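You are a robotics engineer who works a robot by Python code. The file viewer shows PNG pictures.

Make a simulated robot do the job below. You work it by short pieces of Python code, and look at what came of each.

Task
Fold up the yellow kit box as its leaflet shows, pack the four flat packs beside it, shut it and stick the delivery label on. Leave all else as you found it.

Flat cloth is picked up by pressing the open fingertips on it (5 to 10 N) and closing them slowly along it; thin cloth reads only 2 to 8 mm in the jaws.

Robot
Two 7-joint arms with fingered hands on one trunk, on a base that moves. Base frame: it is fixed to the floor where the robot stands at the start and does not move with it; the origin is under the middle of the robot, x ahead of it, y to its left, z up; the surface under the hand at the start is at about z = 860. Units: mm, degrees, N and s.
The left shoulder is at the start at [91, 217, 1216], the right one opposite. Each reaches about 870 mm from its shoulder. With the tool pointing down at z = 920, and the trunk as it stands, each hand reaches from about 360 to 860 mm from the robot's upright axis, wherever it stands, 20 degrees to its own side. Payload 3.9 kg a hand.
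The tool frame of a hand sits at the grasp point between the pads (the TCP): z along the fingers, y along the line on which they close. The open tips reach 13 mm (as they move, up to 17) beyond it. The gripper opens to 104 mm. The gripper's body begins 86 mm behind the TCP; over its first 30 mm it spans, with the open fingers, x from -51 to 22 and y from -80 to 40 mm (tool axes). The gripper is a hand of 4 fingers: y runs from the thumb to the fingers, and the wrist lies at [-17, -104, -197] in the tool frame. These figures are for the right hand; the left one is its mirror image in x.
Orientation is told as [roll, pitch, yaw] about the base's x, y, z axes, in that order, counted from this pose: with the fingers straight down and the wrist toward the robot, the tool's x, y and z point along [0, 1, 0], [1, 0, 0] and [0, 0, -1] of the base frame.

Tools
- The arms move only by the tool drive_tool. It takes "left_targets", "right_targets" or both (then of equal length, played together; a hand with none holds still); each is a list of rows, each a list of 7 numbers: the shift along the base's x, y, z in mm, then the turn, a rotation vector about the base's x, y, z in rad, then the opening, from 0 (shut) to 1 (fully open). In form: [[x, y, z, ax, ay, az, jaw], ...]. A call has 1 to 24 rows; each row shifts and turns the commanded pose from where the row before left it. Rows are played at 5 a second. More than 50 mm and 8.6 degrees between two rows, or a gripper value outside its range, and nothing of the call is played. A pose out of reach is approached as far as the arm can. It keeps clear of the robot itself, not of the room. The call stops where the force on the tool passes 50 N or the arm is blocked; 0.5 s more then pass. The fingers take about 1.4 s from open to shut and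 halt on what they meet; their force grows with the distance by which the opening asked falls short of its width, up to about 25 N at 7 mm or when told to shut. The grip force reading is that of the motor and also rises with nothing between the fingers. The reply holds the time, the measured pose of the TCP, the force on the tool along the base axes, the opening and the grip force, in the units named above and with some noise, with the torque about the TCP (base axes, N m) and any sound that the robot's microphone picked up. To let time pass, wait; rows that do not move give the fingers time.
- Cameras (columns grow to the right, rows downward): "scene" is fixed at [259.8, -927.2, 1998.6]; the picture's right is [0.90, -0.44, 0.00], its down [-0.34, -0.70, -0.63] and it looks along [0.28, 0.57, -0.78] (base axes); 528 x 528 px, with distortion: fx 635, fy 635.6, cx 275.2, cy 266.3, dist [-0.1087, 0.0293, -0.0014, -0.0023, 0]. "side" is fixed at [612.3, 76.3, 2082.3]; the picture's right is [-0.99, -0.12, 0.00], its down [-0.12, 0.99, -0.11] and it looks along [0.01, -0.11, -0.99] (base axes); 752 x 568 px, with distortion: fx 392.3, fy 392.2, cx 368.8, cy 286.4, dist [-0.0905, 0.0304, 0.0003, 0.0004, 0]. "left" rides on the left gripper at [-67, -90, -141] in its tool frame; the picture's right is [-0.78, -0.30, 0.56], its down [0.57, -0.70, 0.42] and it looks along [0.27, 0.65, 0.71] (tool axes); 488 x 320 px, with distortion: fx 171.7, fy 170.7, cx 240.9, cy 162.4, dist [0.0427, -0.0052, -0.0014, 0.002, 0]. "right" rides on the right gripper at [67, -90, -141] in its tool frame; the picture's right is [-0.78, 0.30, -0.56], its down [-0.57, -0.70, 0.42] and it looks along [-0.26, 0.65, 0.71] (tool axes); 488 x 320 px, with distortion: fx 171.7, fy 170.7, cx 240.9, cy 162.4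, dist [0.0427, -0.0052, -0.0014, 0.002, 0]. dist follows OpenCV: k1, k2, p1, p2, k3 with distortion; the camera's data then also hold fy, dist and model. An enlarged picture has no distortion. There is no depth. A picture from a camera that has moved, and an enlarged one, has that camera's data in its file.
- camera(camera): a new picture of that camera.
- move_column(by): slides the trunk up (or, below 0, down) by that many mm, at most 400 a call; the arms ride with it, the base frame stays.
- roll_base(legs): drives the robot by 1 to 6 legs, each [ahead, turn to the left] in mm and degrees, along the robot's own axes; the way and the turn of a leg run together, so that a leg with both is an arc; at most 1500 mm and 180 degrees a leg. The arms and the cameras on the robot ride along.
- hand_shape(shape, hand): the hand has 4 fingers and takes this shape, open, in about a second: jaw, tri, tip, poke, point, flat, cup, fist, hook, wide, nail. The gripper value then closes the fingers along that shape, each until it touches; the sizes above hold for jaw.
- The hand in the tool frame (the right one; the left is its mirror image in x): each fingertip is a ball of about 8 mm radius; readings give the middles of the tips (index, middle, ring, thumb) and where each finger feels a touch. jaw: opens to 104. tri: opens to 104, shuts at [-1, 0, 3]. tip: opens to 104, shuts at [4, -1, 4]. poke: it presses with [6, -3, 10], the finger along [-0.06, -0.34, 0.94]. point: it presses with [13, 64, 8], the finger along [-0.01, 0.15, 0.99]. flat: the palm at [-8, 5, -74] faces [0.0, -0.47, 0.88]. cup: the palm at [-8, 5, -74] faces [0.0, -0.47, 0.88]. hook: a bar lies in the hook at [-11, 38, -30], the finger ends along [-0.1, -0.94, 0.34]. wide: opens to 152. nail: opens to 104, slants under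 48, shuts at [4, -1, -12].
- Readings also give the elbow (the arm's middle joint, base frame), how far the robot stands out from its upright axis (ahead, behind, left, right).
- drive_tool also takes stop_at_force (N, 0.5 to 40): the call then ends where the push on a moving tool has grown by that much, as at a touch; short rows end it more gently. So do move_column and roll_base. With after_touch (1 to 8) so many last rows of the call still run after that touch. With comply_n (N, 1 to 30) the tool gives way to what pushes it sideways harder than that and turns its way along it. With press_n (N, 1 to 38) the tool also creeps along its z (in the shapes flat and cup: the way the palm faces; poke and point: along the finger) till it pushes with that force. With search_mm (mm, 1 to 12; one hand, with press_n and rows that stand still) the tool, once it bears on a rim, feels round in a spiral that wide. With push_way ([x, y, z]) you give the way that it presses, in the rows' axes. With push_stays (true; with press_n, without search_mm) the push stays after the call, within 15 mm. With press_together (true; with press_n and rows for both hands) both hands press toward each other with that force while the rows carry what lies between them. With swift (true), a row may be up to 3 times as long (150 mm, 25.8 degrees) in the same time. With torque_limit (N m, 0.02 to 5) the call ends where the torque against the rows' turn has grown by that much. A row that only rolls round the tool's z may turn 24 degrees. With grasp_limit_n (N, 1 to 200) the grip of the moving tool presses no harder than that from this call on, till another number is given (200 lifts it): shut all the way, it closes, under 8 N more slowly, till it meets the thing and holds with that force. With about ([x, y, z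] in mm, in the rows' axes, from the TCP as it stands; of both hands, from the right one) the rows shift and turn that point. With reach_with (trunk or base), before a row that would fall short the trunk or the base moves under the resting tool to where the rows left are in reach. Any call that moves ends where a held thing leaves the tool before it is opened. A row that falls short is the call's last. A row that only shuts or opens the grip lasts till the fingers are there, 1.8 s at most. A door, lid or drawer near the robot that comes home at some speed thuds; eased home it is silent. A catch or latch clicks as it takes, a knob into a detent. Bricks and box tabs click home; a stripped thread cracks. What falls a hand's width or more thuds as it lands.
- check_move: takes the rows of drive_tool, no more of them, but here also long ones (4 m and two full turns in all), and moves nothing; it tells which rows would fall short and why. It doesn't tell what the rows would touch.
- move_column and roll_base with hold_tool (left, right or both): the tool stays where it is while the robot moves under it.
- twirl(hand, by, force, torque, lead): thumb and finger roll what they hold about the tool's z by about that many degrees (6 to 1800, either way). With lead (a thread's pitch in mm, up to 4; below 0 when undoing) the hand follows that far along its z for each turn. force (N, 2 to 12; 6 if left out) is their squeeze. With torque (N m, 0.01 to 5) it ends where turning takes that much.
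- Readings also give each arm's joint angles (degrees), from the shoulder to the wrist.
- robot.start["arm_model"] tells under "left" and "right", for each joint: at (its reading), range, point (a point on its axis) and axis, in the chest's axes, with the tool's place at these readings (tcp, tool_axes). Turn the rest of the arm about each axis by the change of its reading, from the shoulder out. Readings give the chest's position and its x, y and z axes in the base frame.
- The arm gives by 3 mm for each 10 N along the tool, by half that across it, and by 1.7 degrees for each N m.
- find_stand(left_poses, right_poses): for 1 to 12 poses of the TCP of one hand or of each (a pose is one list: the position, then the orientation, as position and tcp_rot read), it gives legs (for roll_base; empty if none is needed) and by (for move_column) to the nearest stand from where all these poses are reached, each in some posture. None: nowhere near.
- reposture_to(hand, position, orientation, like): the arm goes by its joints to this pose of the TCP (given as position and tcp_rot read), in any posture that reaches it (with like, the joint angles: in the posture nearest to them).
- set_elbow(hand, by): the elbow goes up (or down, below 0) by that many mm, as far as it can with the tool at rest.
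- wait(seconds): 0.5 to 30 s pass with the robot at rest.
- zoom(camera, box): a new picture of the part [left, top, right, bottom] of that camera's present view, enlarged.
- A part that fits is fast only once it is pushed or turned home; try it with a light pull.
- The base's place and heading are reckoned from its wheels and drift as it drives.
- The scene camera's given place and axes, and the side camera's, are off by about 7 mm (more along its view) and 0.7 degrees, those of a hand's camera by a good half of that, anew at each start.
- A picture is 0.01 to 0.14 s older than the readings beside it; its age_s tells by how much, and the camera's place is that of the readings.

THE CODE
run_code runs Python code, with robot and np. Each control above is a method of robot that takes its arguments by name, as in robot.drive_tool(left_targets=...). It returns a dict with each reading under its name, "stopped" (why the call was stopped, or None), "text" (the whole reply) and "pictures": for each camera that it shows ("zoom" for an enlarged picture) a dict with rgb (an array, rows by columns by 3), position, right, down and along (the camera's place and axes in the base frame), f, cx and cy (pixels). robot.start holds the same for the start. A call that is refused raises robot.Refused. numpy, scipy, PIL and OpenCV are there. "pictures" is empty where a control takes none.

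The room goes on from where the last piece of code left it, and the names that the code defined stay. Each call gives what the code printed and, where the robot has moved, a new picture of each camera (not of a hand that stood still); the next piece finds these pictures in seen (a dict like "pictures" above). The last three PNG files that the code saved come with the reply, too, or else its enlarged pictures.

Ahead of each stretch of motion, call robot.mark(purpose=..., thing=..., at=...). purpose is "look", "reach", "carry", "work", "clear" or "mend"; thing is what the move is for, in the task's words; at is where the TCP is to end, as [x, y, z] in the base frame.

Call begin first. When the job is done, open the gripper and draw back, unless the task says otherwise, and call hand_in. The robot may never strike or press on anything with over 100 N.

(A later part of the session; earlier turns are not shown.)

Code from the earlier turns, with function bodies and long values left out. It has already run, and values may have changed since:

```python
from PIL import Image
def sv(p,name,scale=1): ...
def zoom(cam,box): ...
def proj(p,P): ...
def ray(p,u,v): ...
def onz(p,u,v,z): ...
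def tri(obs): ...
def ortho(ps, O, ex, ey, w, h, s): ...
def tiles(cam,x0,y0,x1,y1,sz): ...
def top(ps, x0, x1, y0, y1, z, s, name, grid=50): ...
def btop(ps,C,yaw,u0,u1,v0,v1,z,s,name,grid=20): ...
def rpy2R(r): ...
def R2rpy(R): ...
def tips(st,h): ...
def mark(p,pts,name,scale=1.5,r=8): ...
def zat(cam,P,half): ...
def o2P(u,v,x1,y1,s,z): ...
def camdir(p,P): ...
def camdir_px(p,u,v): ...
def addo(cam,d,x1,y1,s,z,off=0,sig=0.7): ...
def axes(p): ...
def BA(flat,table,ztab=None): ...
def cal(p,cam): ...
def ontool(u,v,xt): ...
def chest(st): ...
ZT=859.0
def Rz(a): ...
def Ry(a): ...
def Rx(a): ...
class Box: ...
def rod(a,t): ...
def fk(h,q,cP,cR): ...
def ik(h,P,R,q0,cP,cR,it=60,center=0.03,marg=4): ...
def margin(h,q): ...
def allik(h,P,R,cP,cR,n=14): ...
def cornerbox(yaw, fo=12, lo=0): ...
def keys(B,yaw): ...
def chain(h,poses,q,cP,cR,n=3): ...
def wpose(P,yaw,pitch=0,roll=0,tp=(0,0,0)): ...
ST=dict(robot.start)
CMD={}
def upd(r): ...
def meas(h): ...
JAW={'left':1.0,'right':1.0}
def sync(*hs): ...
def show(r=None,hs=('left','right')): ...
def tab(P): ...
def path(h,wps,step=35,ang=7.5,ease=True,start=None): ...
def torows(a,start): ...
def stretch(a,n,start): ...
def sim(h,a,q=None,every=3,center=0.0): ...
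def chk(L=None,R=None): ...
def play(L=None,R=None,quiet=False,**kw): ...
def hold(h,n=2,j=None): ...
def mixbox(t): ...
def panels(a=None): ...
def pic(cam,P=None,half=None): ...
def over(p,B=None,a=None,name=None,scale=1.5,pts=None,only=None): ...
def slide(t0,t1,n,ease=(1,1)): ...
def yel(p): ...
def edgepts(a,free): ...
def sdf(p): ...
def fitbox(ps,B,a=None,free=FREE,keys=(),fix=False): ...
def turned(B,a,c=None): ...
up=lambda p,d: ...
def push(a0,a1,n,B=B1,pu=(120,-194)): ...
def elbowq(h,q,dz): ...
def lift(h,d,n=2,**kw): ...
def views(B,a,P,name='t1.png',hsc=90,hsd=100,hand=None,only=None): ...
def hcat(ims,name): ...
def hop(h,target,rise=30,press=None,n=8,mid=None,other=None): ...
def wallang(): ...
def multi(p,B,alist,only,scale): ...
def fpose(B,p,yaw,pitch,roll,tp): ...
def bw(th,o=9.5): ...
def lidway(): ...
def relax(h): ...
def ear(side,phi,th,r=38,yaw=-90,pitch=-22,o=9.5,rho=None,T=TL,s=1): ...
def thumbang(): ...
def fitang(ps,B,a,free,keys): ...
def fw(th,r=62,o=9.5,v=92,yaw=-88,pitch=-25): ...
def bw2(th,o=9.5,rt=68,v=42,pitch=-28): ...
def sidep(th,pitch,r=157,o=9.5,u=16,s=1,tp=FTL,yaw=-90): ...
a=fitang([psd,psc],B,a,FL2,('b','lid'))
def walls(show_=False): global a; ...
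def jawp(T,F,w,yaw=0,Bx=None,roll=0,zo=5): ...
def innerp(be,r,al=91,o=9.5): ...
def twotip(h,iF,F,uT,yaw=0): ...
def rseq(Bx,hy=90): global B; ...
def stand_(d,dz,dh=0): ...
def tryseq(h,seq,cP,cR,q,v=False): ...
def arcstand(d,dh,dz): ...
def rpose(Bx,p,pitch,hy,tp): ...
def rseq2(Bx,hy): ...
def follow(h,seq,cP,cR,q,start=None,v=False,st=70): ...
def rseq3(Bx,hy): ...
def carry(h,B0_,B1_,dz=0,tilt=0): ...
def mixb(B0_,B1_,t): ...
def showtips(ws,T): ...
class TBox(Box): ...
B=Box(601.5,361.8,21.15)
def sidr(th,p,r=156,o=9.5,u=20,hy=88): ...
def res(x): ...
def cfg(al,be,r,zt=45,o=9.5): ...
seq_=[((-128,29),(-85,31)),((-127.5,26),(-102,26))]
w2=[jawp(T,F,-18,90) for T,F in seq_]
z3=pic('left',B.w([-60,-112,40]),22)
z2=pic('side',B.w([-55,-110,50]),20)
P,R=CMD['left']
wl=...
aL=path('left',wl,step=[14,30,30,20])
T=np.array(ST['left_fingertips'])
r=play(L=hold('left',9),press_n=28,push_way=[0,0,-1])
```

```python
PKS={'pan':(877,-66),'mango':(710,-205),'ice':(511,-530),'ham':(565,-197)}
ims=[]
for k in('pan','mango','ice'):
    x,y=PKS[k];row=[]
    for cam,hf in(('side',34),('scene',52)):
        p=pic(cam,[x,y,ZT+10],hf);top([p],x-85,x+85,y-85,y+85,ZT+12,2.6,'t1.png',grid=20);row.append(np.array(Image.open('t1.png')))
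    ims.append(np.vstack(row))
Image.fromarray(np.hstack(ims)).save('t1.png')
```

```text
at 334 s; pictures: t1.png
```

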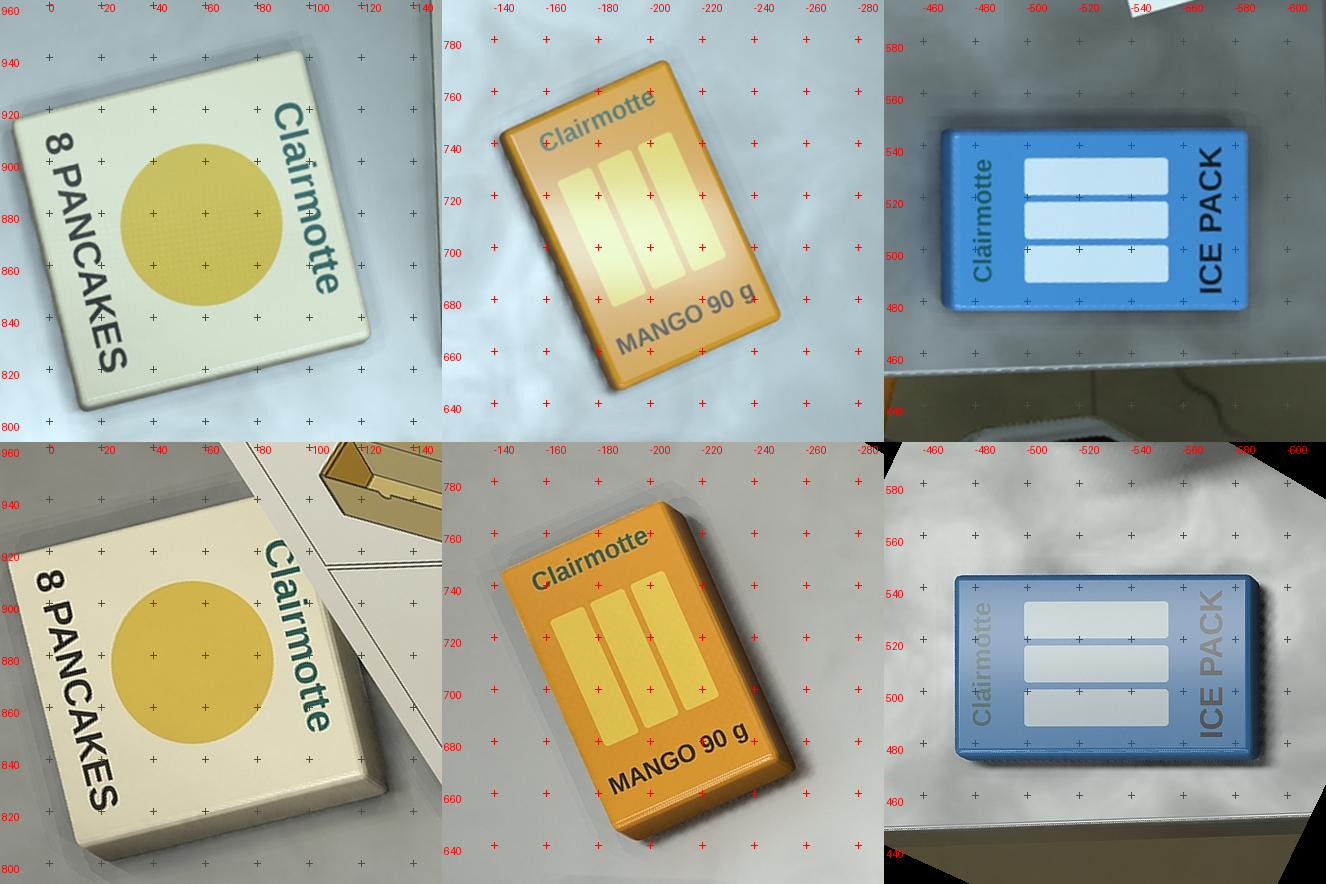

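```python
relax('left');P,R=CMD['left'];sync('right')
Bn=Box(612,325,19.5)
aL=path('left',[(P+[0,0,28],R),(*B.pose((-60,-20,150),-88,-10,0),.2),(*Bn.pose((-55,190,135),-85,-12,0),.2)],step=[14,35,40])
def carry2(h,B0_,B1_,dz=0):
    P,R=CMD[h];return B1_.w(B0_.b(P))+[0,0,dz],B1_.R@B0_.R.T@R
aR=hold('right',4,0.)+path('right',[(*carry2('right',B,Bn,0),0.)],step=8)
aR+=[aR[-1]]*max(0,len(aL)-len(aR));print(len(aL),len(aR))
robot.mark(purpose='carry',thing='kit box',at=aR[-1][0].round().tolist())
r=play(L=aL,R=aR,grasp_limit_n=20);sync('left')
psd=pic('side',Bn.w([60,0,70]),150);psc=pic('scene',Bn.w([60,0,120]),150)
FT4={'tuck':[1,2,3,4,5,6,7],'dl':[4,5,6],'dr':[4,5,6],'f':[0,2]}
B,a2_=fitbox([psd,psc],Bn,a,FT4,())
PAN=np.array([874,-55.3]);
pb=B.b(CMD['right'][0]);P,R=CMD['right']
wr=[(P,R,.32),(*B.pose((pb[0],pb[1],70),90,0),.4),(*B.pose((pb[0]-3,pb[1]-4,115),88,0),.45),(*wpose([760,40,990],65),.8),(*wpose([868,-52,935],13.3),1)]
aR=path('right',wr,step=[10,22,28,45,45]);print(len(aR));q=sim('right',aR,every=3)
```

```text
10 10
  dev left [-0.4  1.  -8.1] 1.1
  dev right [ 1.9 -0.1 -2.3] 0.5
  * right_touch [[8.0, 4.0, 3.5], [-11.0, 4.3, 3.1], [-29.9, 4.1, -0.8], [0.4, -5.5, 2.0]]
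  * left joints allow a turn about the tool's z of [290.0, -70.0]
  * right joints allow a turn about the tool's z of [190.0, -140.0]
t 336.5 chest [117.3, 129.4, 1090.9] base [117.3, 129.3, 13.8]
left [496.3, 486.7, 985.9] [-0.7, -11.2, -65.7] F [-1.0, -0.1, -0.1] T [0.01, 0.01, 0.03] gap 20.2 0.0 q [ 40. 106. -47. 107. -27.  64.  99.] el [ 112.  644. 1172.]
right [666.8, 222.1, 896.6] [-0.2, 0.0, 109.7] F [-0.3, -1.0, 0.2] T [-0.02, 0.0, 0.04] gap 5.5 20.3 q [ 64.  50. -51.  99. 104. -73. -40.] el [ 522. -165. 1052.]
fit [614.2, 326.37, 18.96] inliers 0.34
19
  r 0 [665. 222. 899.] [ 64.  51. -51. 100. 104. -72. -39.] e 0 el [ 523. -165. 1053.] wr [ 714.  129. 1096.]
  r 3 [665. 222. 931.] [ 66.  51. -49. 100. 106. -75. -37.] e 0 el [ 526. -163. 1067.] wr [ 715.  129. 1127.]
  r 6 [673. 193. 981.] [ 68.  59. -45. 105. 106. -74. -25.] e 0 el [ 515. -194. 1091.] wr [ 703.   91. 1178.]
  r 9 [733.  80. 989.] [ 61.  75. -41. 105. 105. -69. -18.] e 0 el [ 470. -259. 1109.] wr [ 722.  -25. 1186.]
  r 12 [785.  12. 987.] [ 59.  80. -43. 102.  98. -64.  -4.] e 0 el [ 450. -278. 1118.] wr [ 736.  -82. 1183.]
  r 15 [831. -33. 965.] [ 58.  81. -48.  99.  84. -60.  16.] e 0 el [ 449. -279. 1115.] wr [ 751. -102. 1162.]
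  r 18 [868. -52. 935.] [ 59.  76. -53.  94.  69. -60.  36.] e 0 el [ 464. -265. 1100.] wr [ 770.  -92. 1132.]
at 337 s; pictures: scene, right, left, side, 732_zoom.png, 734_zoom.png
```

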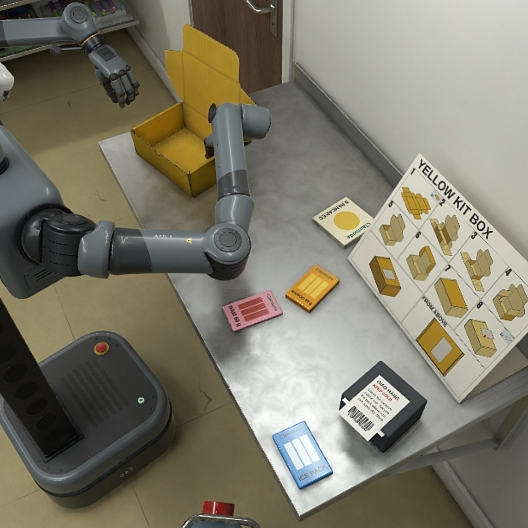

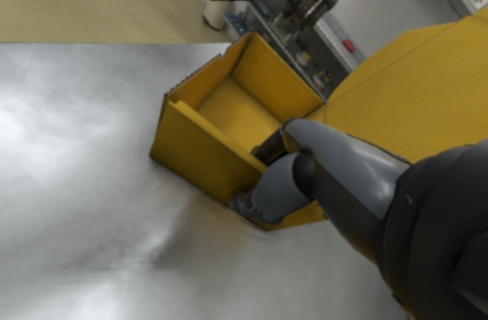

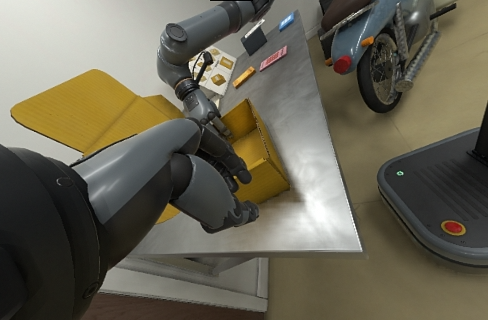

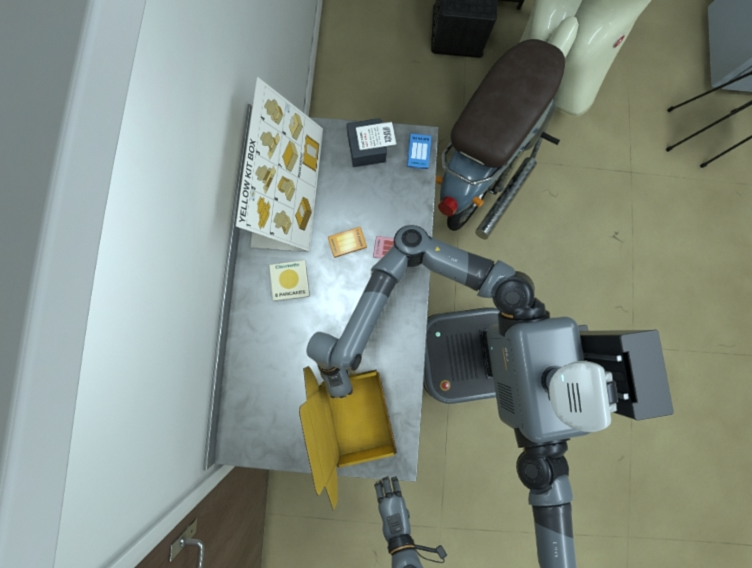

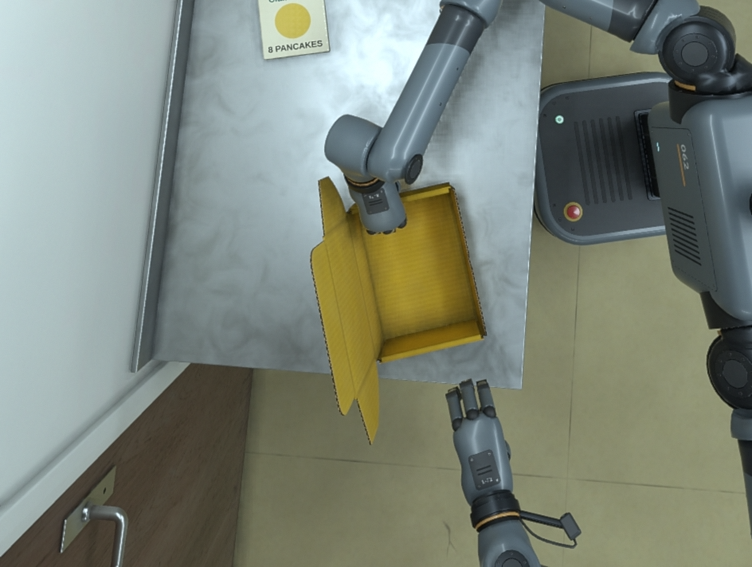

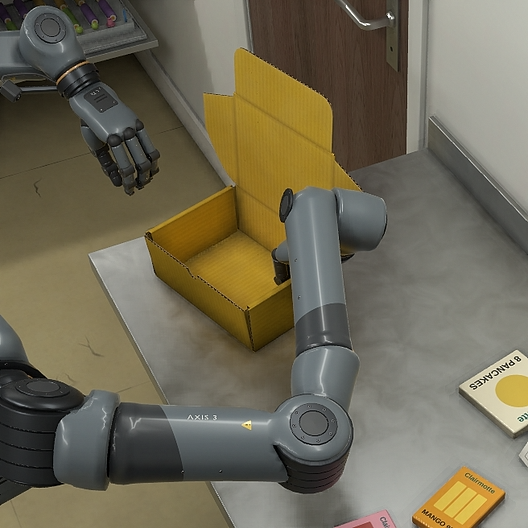

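```python
robot.mark(purpose='reach',thing='pack of pancakes',at=[874,-55,868])
r=play(R=aR,quiet=True);sync('right')
r=upd(robot.hand_shape(shape='wide',hand='right'));JAW['right']=1
show(r,('right',));print(ST['right_fingertips'])
psd=pic('side',B.w([60,0,70]),150);psc=pic('scene',B.w([60,0,120]),150)
B,a2_=fitbox([psd,psc],B,a,FT4,())
def rect(c,yaw,l,w,z): return [np.r_[c,z]+Rz(yaw)@[sx*l/2,sy*w/2,0] for sx,sy in((1,1),(1,-1),(-1,-1),(-1,1))]
pr=pic('right');x,y=PKS['ham'];p=pic('side',[x,y,ZT+10],34);top([p],x-85,x+85,y-85,y+85,ZT+9,2.6,'t1.png',grid=20);i1=Image.open('t1.png').copy()
p=pic('scene',[x,y,ZT+10],52);top([p],x-85,x+85,y-85,y+85,ZT+9,2.6,'t1.png',grid=20);i2=Image.open('t1.png').copy()
hcat([mark(pr,rect(PAN,13.3,113,114,ZT+16)+list(tips(ST,'right')),None,1.5,4),i1,i2],'t1.png')
```

```text
dev right [ 1.1  1.2 -3.3] 0.5
t 342.6 chest [118.5, 129.2, 1089.9] base [117.3, 129.3, 13.8]
right [869.3, -51.0, 931.5] [0.1, -0.2, 13.7] F [-0.5, 0.6, -0.5] T [-0.01, -0.02, 0.0] gap 150.6 0.1 q [ 59.  76. -53.  93.  69. -60.  35.] el [ 465. -263. 1099.]
[[15.0, 81.8, -13.4], [-11.0, 82.3, -12.2], [-37.2, 81.6, -15.4], [-0.1, -82.8, -12.9]]
fit [614.37, 326.12, 18.98] inliers 0.39
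at 343 s; pictures: scene, right, side, t1.png
```

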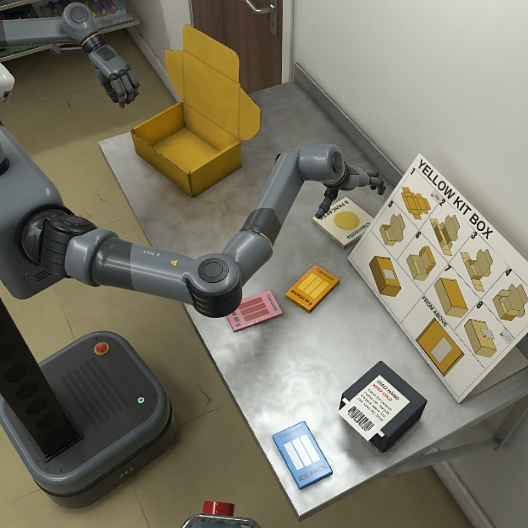

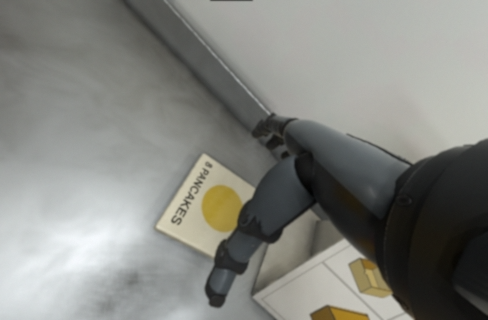

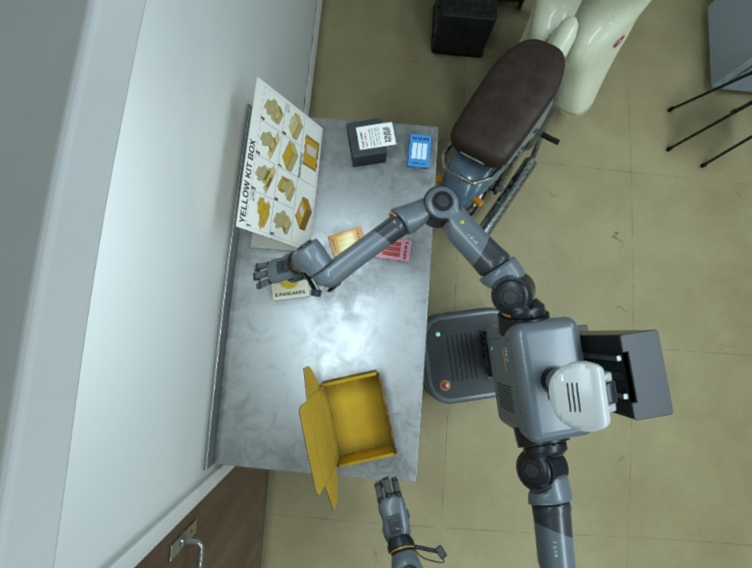

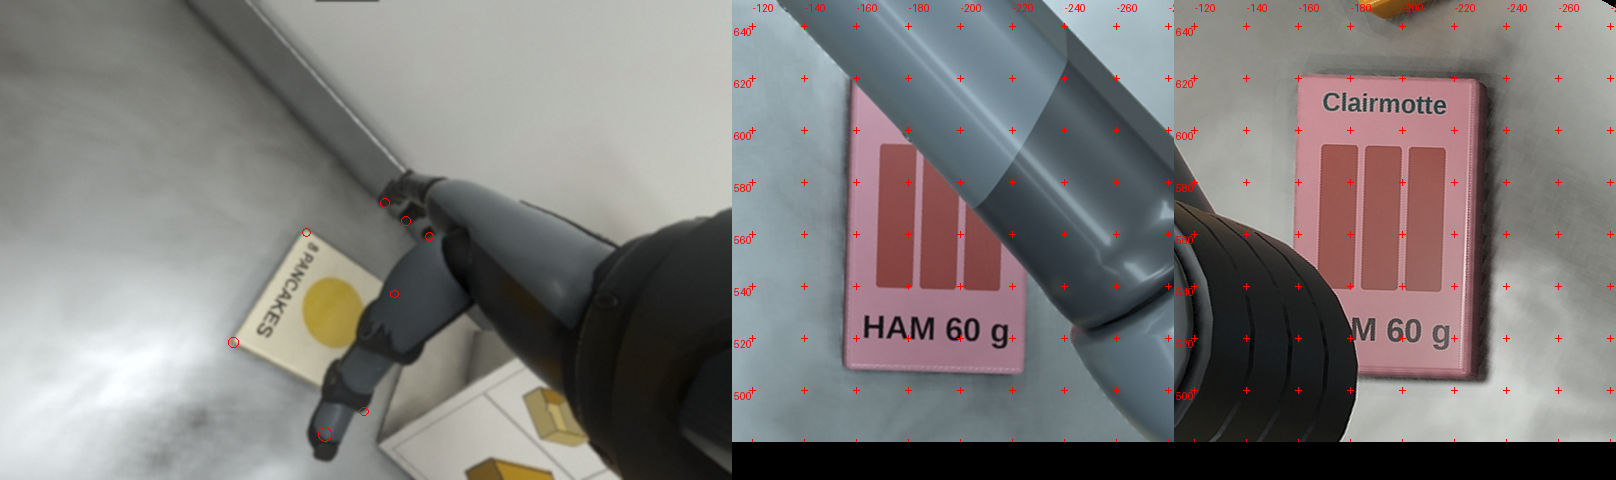

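```python
HAM=np.array([564.5,-191.5]);MAN=np.array([707.8,-196.9]);ICE=np.array([511.6,-527.])
aR=path('right',[(*wpose([*PAN,893],13.3),.9),(*wpose([*PAN,871],13.3),.88)],step=[18,9])
r=play(R=aR+[aR[-1]],quiet=True,grasp_limit_n=15);print(tips(ST,'right').round(1),ST['right_fingertips'],ST['right_contact_force'])
r=play(R=hold('right',1,0.)+hold('right',1,0.));print(tips(ST,'right').round(1),ST['right_fingertips'])
```

```text
[[940.  -25.  877.7]
 [948.8 -48.9 878.3]
 [952.8 -74.  879.4]
 [801.6 -71.3 876.1]] [[14.1, 71.6, -5.6], [-11.2, 74.7, -6.3], [-36.5, 72.9, -7.5], [0.3, -73.7, -4.3]] [0.6, -0.2, 0.8]
  * left_mean force [0.0, 0.12, -0.12]
  * right_mean force [-0.37, -0.06, 0.63]
  * right_touch [[12.9, 57.1, -4.0], [-11.6, 56.5, 3.0], [-35.0, 57.2, -2.3], [1.1, -57.6, -3.5]]
  * right joints allow a turn about the tool's z of [110.0, -70.0]
t 346.2 chest [117.5, 129.0, 1094.3] base [117.3, 129.3, 13.8]
right [874.4, -54.7, 872.4] [0.2, 0.2, 13.1] F [-1.1, 0.0, 2.2] T [0.06, 0.26, 0.03] gap 111.8 14.9 q [ 54.  73. -56.  91.  65. -54.  37.] el [ 468. -262. 1082.]
[[933.2 -27.6 872.8]
 [936.8 -51.9 868.8]
 [943.6 -74.4 873.6]
 [812.  -68.5 874.1]] [[13.1, 63.4, -0.6], [-11.4, 61.4, 3.3], [-34.9, 62.9, -1.5], [0.7, -63.9, -1.5]]
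at 346 s; pictures: scene, right, side
```

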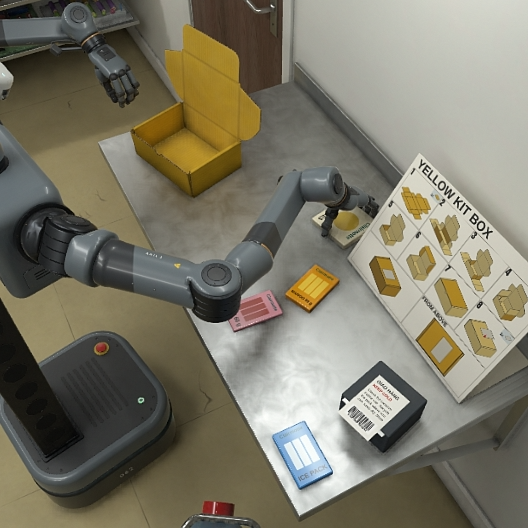

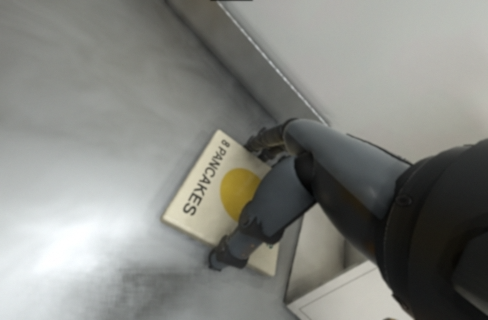

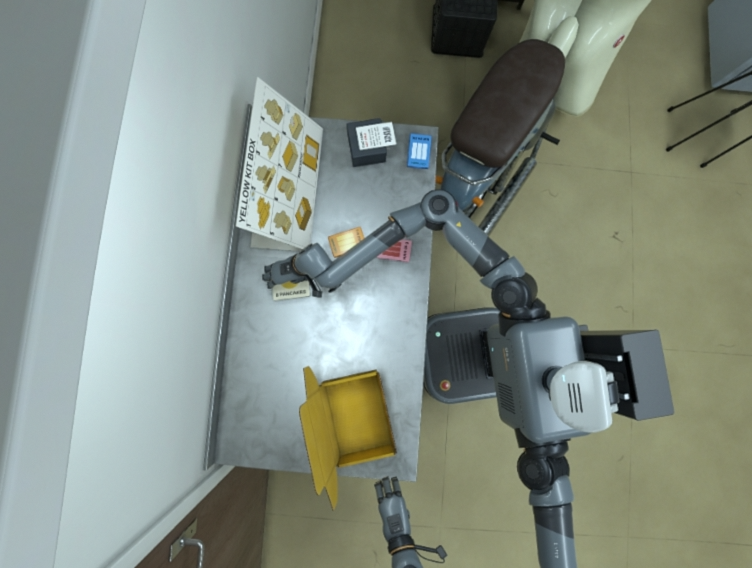

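```python
P,R=CMD['right']
robot.mark(purpose='carry',thing='pack of pancakes',at=B.w([2,0,16]).round().tolist())
a1=path('right',[(P+[0,0,12],R,0.),(P+[-6,4,45],R,0.)],step=[5,14],ease=False)
r=play(R=a1,quiet=True);print(r['stopped'],ST['right_finger_gap'],ST['right_contact_force'],ST['right_touch'])
z2=pic('scene',[870,-55,900],40);z3=pic('right')
hcat([Image.fromarray(z2['rgb']),Image.fromarray(z3['rgb'])],'t1.png')
wr=[(*wpose([770,20,990],40),0.),(*B.pose((-12,-170,135),62),0.),(*B.pose((0,-20,125),88),0.),(*B.pose((2,0,95),90),0.),(*B.pose((2,0,24),90),0.)]
aR=path('right',wr,step=[35,35,35,22,20],ang=6);print(len(aR));q=sim('right',aR,every=3)
Tq=np.array([[57,57,14],[57,-57,14],[-57,57,14],[-57,-57,14],[-51,96,-10],[25,96,-10],[0,-93,-10]])
for P_,R_,j in aR[4:20:2]:
    X=B.b(P_+Tq@R_.T);print(B.b(P_).round(),'umax',X[:,0].max().round(),'at v',X[X[:,0].argmax(),1].round(),'zmin',X[:,2].min().round())
```

```text
None 111.9 [-0.8, -0.1, -1.7] [[12.2, 56.1, -3.6], [-11.2, 56.4, 2.9], [-35.7, 56.4, -3.0], [-0.4, -58.3, -2.1]]
22
  r 0 [855. -43. 929.] [ 57.  77. -52.  97.  70. -59.  35.] e 0 el [ 459. -272. 1101.] wr [ 760.  -89. 1125.]
  r 3 [789.   3. 984.] [ 58.  84. -47. 109.  83. -61.  22.] e 0 el [ 440. -287. 1128.] wr [ 712.  -69. 1181.]
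  r 6 [732.  57. 992.] [ 58.  84. -44. 116.  92. -62.  10.] e 0 el [ 440. -287. 1130.] wr [ 681.  -36. 1189.]
  r 9 [683. 117. 994.] [ 61.  78. -43. 119.  98. -64.  -0.] e 0 el [ 461. -269. 1120.] wr [ 662.   13. 1190.]
  r 12 [646. 197. 993.] [ 67.  64. -46. 115. 100. -69.  -9.] e 0 el [ 505. -213. 1103.] wr [ 659.   92. 1190.]
  r 15 [622. 302. 985.] [ 75.  44. -51. 101. 102. -73. -21.] e 0 el [ 543. -113. 1094.] wr [ 666.  206. 1182.]
  r 18 [616. 327. 934.] [ 73.  39. -55.  98.  99. -70. -26.] e 0 el [ 544.  -92. 1071.] wr [ 666.  234. 1131.]
  r 21 [616. 327. 883.] [ 69.  38. -58.  98.  95. -66. -28.] e 0 el [ 540.  -95. 1049.] wr [ 666.  234. 1080.]
[  47. -339.  131.] umax 155.0 at v -352.0 zmin 117.0
[  24. -293.  133.] umax 132.0 at v -284.0 zmin 119.0
[   4. -245.  134.] umax 108.0 at v -214.0 zmin 120.0
[  -9. -194.  135.] umax 86.0 at v -142.0 zmin 121.0
[ -12. -132.  134.] umax 71.0 at v -62.0 zmin 120.0
[ -4. -54. 130.] umax 62.0 at v 32.0 zmin 116.0
[  1.  -8. 115.] umax 59.0 at v 48.0 zmin 101.0
[ 2. -0. 75.] umax 59.0 at v -57.0 zmin 61.0
at 348 s; pictures: scene, right, side, t1.png
```

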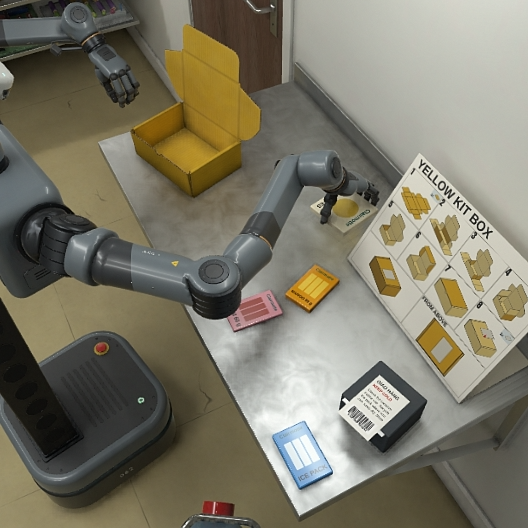

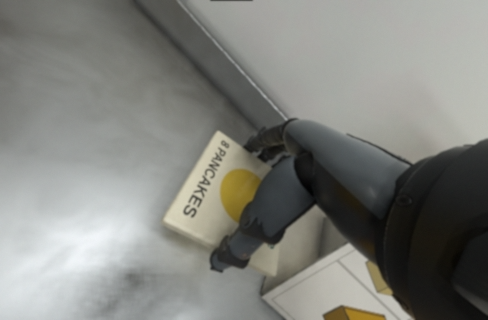

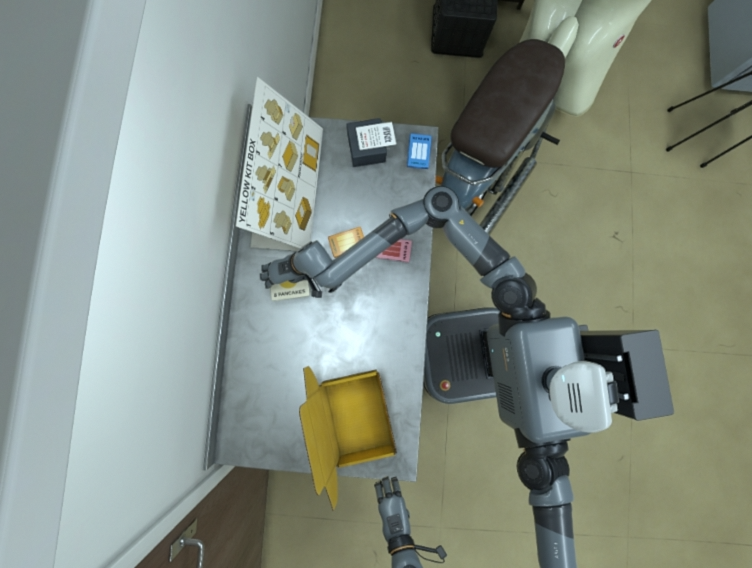

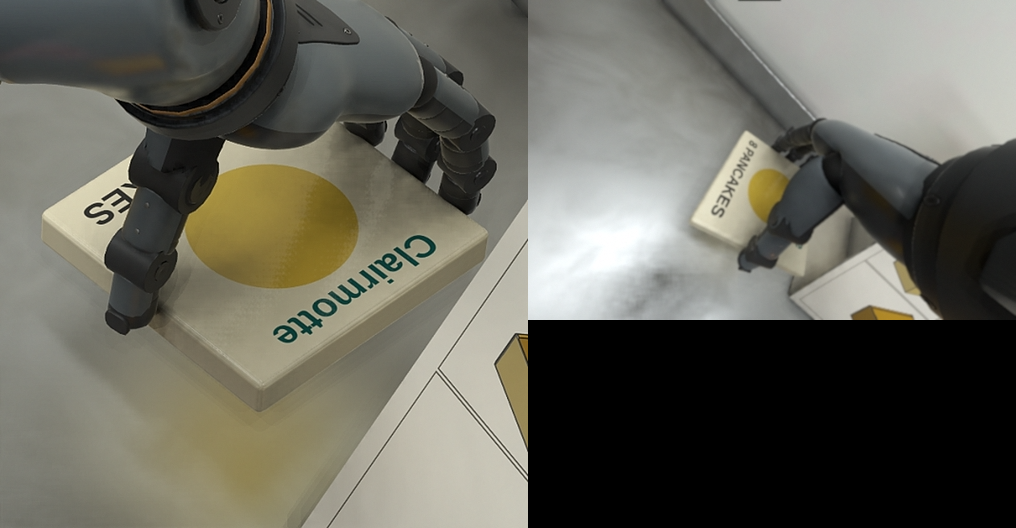

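```python
wr=[(*wpose([760,20,990],42),0.),(*B.pose((-28,-175,135),66),0.),(*B.pose((-4,-20,125),88),0.),(*B.pose((2,0,95),90),0.),(*B.pose((2,0,27),90),0.)]
aR=path('right',wr,step=[35,35,35,22,20],ang=6)
r=play(R=aR,quiet=True);print(r['stopped'],B.b(ST['right_position']).round(1),ST['right_finger_gap'],ST['right_contact_force'])
if not r['stopped']:
    r=play(R=path('right',[(*B.pose((2,0,12),90),0.)],step=4,ease=False),stop_at_force=4);print(B.b(ST['right_position']).round(1))
```

```text
None [ 2.4  0.  28.6] 112.0 [0.0, -0.1, -1.0]
  dev right [ 1.1 -1.2  5.1] 0.5
STOPPED: stopped in row 4 (right hand): the force on the tool changed by as much as was asked; the commanded pose now lies on the row's line, as far along as the tool got
  * right_touch [[13.1, 55.8, -4.3], [-10.7, 56.1, 2.4], [-35.4, 56.6, -2.2], [0.2, -59.5, -2.4]]
  * right joints allow a turn about the tool's z of [180.0, -140.0]
  * stopped in row 4 (right hand) the force on the tool changed by as much as was asked; the commanded pose now lies on the row's line, as far along as the tool got
t 354.4 chest [117.7, 128.9, 1090.5] base [117.3, 129.3, 13.8]
right [617.4, 325.6, 876.1] [0.1, 0.5, 108.8] F [0.9, 0.4, 0.4] T [-0.09, -0.03, -0.01] gap 111.9 15.2 q [ 70.  38. -60.  97.  95. -65. -28.] el [ 538.  -94. 1047.]
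[ 2.7 -1.5 17.1]
at 354 s; pictures: scene, right, side
```

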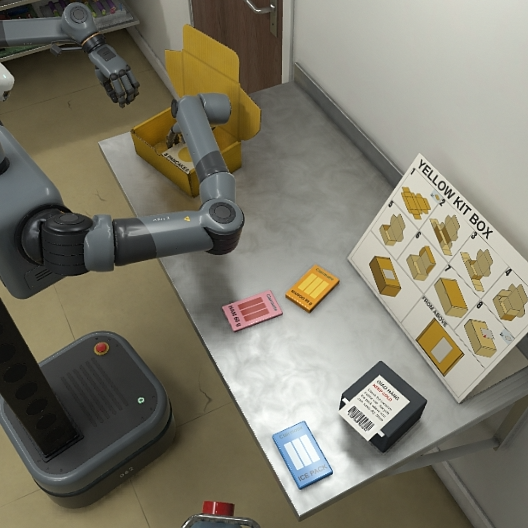

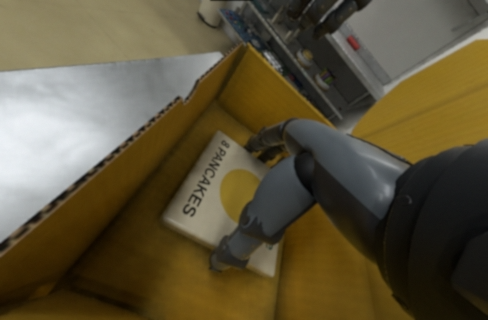

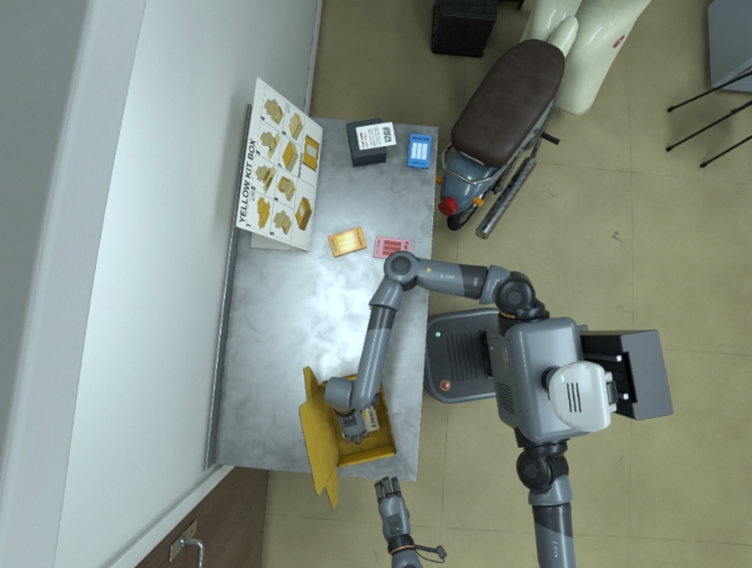

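```python
def leave_and_reach(c,yaw,z,jrel,jpre=.58,via=None):
    sync('right');P,R=CMD['right'];pb=B.b(P);hy=np.degrees(np.arctan2(*(B.R.T@R[:,1])[[1,0]]))
    w=[(P,R,jrel),(*B.pose((pb[0],pb[1],pb[2]+30),hy),jrel),(*B.pose((pb[0]-6,pb[1]-15,118),hy),min(jrel,.8)),(*B.pose((-20,-170,125),hy+(yaw-B.yaw-hy)*.3),jpre)]
    w+=(via or [])+[(*wpose([*c,ZT+62],yaw),jpre),(*wpose([*c,z],yaw),jpre)]
    JAW['right']=jrel
    return [(P,R,jrel)]+path('right',w[1:],step=[16,35,48]+[48]*len(via or [])+[48,16],ang=8)
aR=leave_and_reach(MAN,114.3,ZT+14,.85);print(len(aR));sim('right',aR,every=4)
robot.mark(purpose='reach',thing='mango pack',at=[708,-197,873])
r=play(R=aR+[aR[-1]],quiet=True);print(r['stopped'],ST['right_position'],tips(ST,'right').round(1),ST['right_fingertips'],ST['right_contact_force'],ST['right_finger_gap'])
```

```text
25
  r 0 [617. 326. 876.] [ 70.  38. -60.  97.  95. -65. -28.] e 0 el [ 540.  -94. 1048.] wr [ 667.  234. 1073.]
  r 4 [617. 322. 938.] [ 74.  40. -55.  98. 100. -70. -26.] e 0 el [ 544.  -96. 1074.] wr [ 667.  229. 1134.]
  r 8 [634. 234. 983.] [ 71.  53. -47. 104. 109. -77. -31.] e 0 el [ 529. -163. 1090.] wr [ 685.  141. 1179.]
  r 12 [667.  64. 979.] [ 58.  74. -36. 105. 122. -85. -51.] e 0 el [ 469. -261. 1099.] wr [ 721.  -27. 1176.]
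  r 16 [ 696. -118.  953.] [ 46.  87. -32.  90. 129. -96. -78.] e 0 el [ 416. -305. 1115.] wr [ 752. -207. 1150.]
  r 20 [ 708. -197.  918.] [  43.   86.  -33.   78.  127. -101.  -92.] e 0 el [ 415. -307. 1106.] wr [ 766. -285. 1114.]
  r 24 [ 708. -197.  873.] [ 40.  84. -35.  78. 125. -97. -95.] e 0 el [ 415. -306. 1091.] wr [ 766. -285. 1070.]
None [707.4, -195.5, 873.1] [[ 675.1 -153.5  870.5]
 [ 696.3 -143.7  868.9]
 [ 717.8 -134.3  872.3]
 [ 729.  -244.2  869.8]] [[12.3, 51.5, 3.0], [-11.1, 51.8, 4.6], [-34.6, 51.5, 1.2], [0.3, -53.3, 2.9]] [-0.2, 0.3, 0.2] 87.7
at 362 s; pictures: scene, right, side
```

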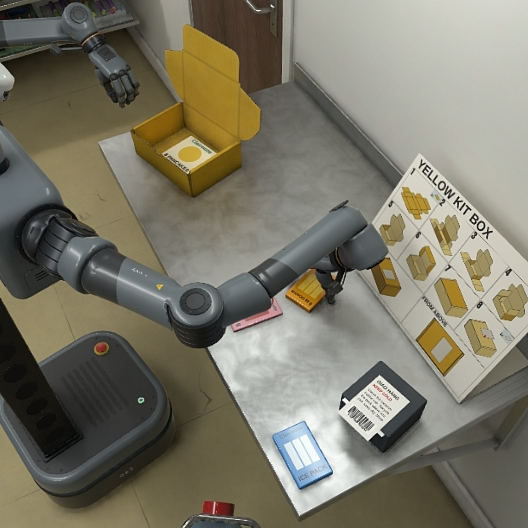

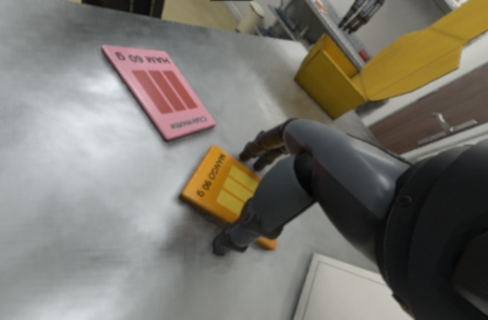

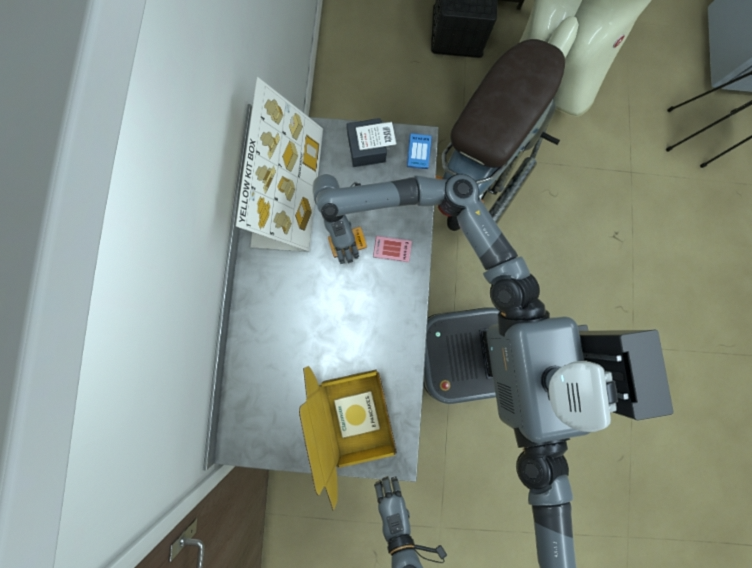

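```python
def grip(lim=12):
    r=play(R=hold('right',2,0.),quiet=True,grasp_limit_n=lim);print('grip',ST['right_finger_gap'],ST['right_grasp_force'],ST['right_touch'],ST['right_contact_force'],ST['right_position'])
    return ST['right_position'][2]-ZT
def to_box(name,ztouch,hy=90,uv=(2,0),via=None):
    P,R=CMD['right'];y0=np.degrees(np.arctan2(*(B.R.T@R[:,1])[[1,0]]))
    robot.mark(purpose='carry',thing=name,at=B.w([*uv,ztouch]).round().tolist())
    w=[(P+[0,0,14],R,0.),(P+[0,3,60],R,0.)]+(via or [])+[(*B.pose((-22,-175,130),hy+(y0-hy)*.15),0.),(*B.pose((uv[0]-4,uv[1]-18,122),hy),0.),(*B.pose((*uv,90),hy),0.),(*B.pose((*uv,ztouch+9),hy),0.)]
    aR=path('right',w,step=[7,22]+[45]*len(via or [])+[45,42,22,18],ang=7)
    r=play(R=aR,quiet=True);print(len(aR),r['stopped'],B.b(ST['right_position']).round(1),ST['right_finger_gap'],ST['right_contact_force'])
    if r['stopped']:return False
    r=play(R=path('right',[(*B.pose((*uv,ztouch-7),hy),0.)],step=4,ease=False),stop_at_force=3.5,quiet=True);print(r['stopped'] and 'touch',B.b(ST['right_position']).round(1),ST['right_contact_force'],ST['right_finger_gap'])
    return bool(r['stopped'])
hz=grip()
if 62<ST['right_finger_gap']<73: ok=to_box('mango pack',20+hz)
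```

```text
grip 65.6 11.5 [[9.8, 33.0, 3.5], [-9.9, 33.7, 5.5], [-32.6, 32.9, -0.2], [-0.2, -37.1, 2.8]] [-0.3, -1.0, 0.2] [707.0, -195.2, 872.5]
  dev right [ 1.   2.7 -1.2] 0.4
25 None [ 2.   2.1 43.1] 65.7 [0.2, 0.8, -1.0]
  dev right [0.3 0.5 6.5] 0.6
touch [ 2.5  0.4 33. ] [-0.1, -0.4, -0.1] 65.7
at 372 s; pictures: scene, right, side
```

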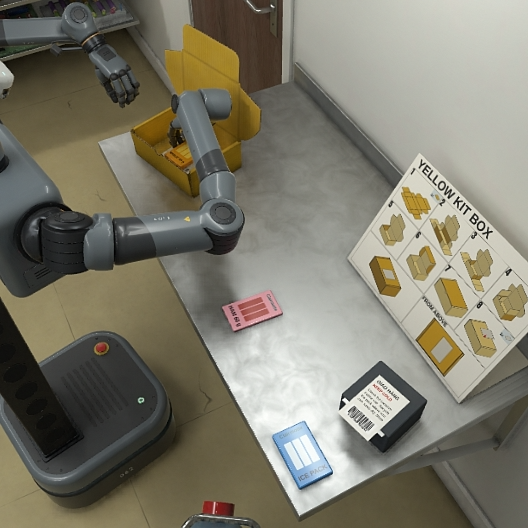

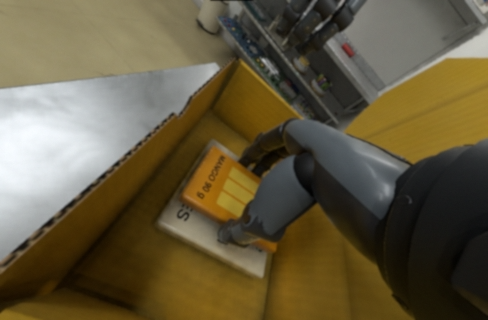

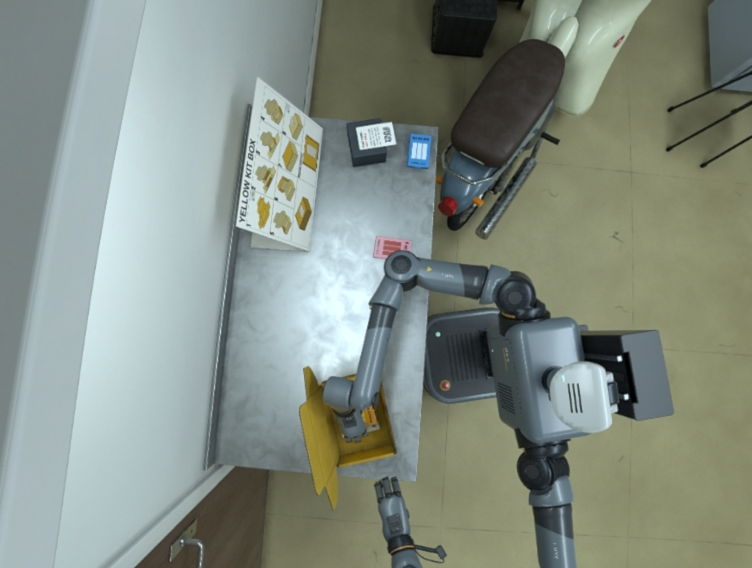

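```python
ps1=pic('side',[660,-520,ZT+70],40);ps2=pic('scene',[660,-520,ZT+60],66)
hcat([Image.fromarray(ps1['rgb']).resize((1128,852),Image.LANCZOS)],'t1.png')
hcat([Image.fromarray(ps2['rgb']).resize((1056,1056),Image.LANCZOS)],'t2.png');print(ps1['rgb'].shape,ps2['rgb'].shape)
```

```text
(567, 752, 3) (528, 528, 3)
at 372 s; pictures: t1.png, t2.png
```

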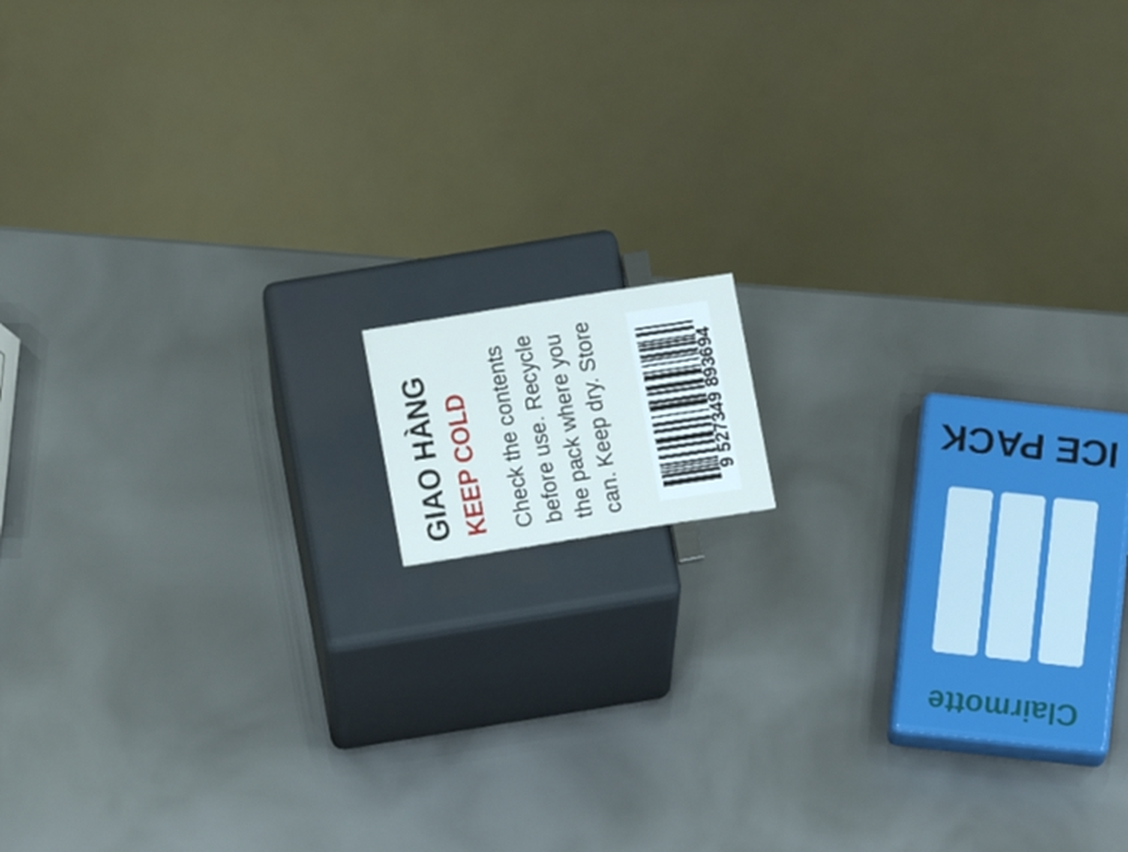

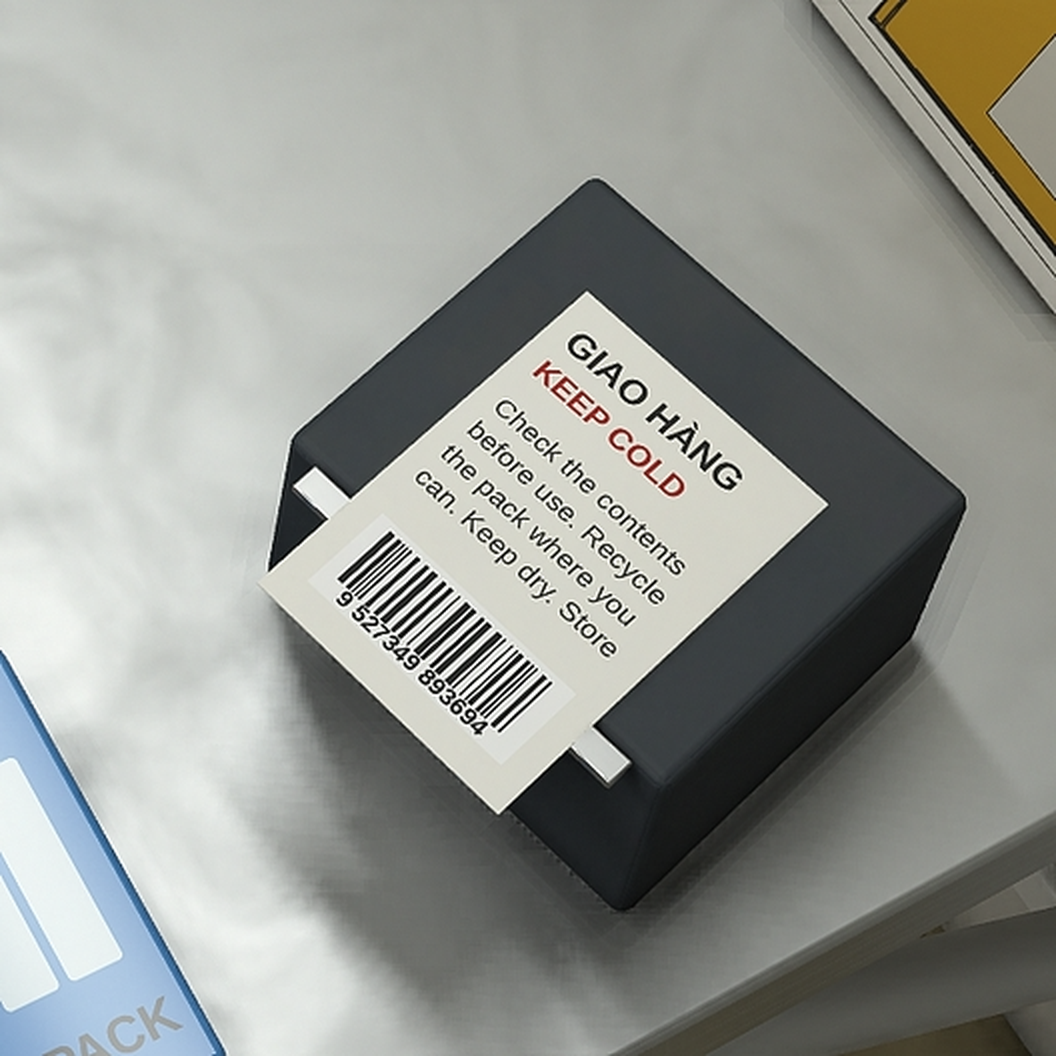

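```python
def t2(s1,s2): return tri([(ps1,(s1[0]+.5)/1.5-.5,(s1[1]+.5)/1.5-.5),(ps2,(s2[0]+.5)/2-.5,(s2[1]+.5)/2-.5)])
for n,s1,s2 in(('far left',(403,566),(586,291)),('far right',(362,330),(829,504)),('near right',(732,273),(499,815)),('near left',(776,508),(257,582)),('lip L',(704,556),(294,484)),('lip R',(648,252),(611,780)),('box TL near',(677,588),(296,438)),('box TR near',(612,233),(662,780))):
    print(n,t2(s1,s2))
```

```text
far left (array([ 700.2, -477. ,  933.8]), [0.05301796969630943, 0.053017969696271705])
far right (array([ 721.5, -550.3,  933.7]), [0.32980625848431067, 0.32980625848437467])
near right (array([ 611.9, -582. ,  932.5]), [0.16744852126938964, 0.167448521269549])
near left (array([ 590.6, -508.6,  933. ]), [0.09793952626120857, 0.09793952626108819])
lip L (array([ 610.6, -490.7,  933.6]), [0.16268524993918826, 0.16268524993939537])
lip R (array([ 638.5, -585.9,  932.8]), [0.7331953822575789, 0.7331953822577147])
box TL near (array([ 617.5, -480.1,  932.6]), [0.020954786659450362, 0.020954786659641265])
box TR near (array([ 649.6, -590.9,  932.1]), [0.2677629345490851, 0.2677629345492007])
at 372 s; pictures: none, as the robot has not moved
```

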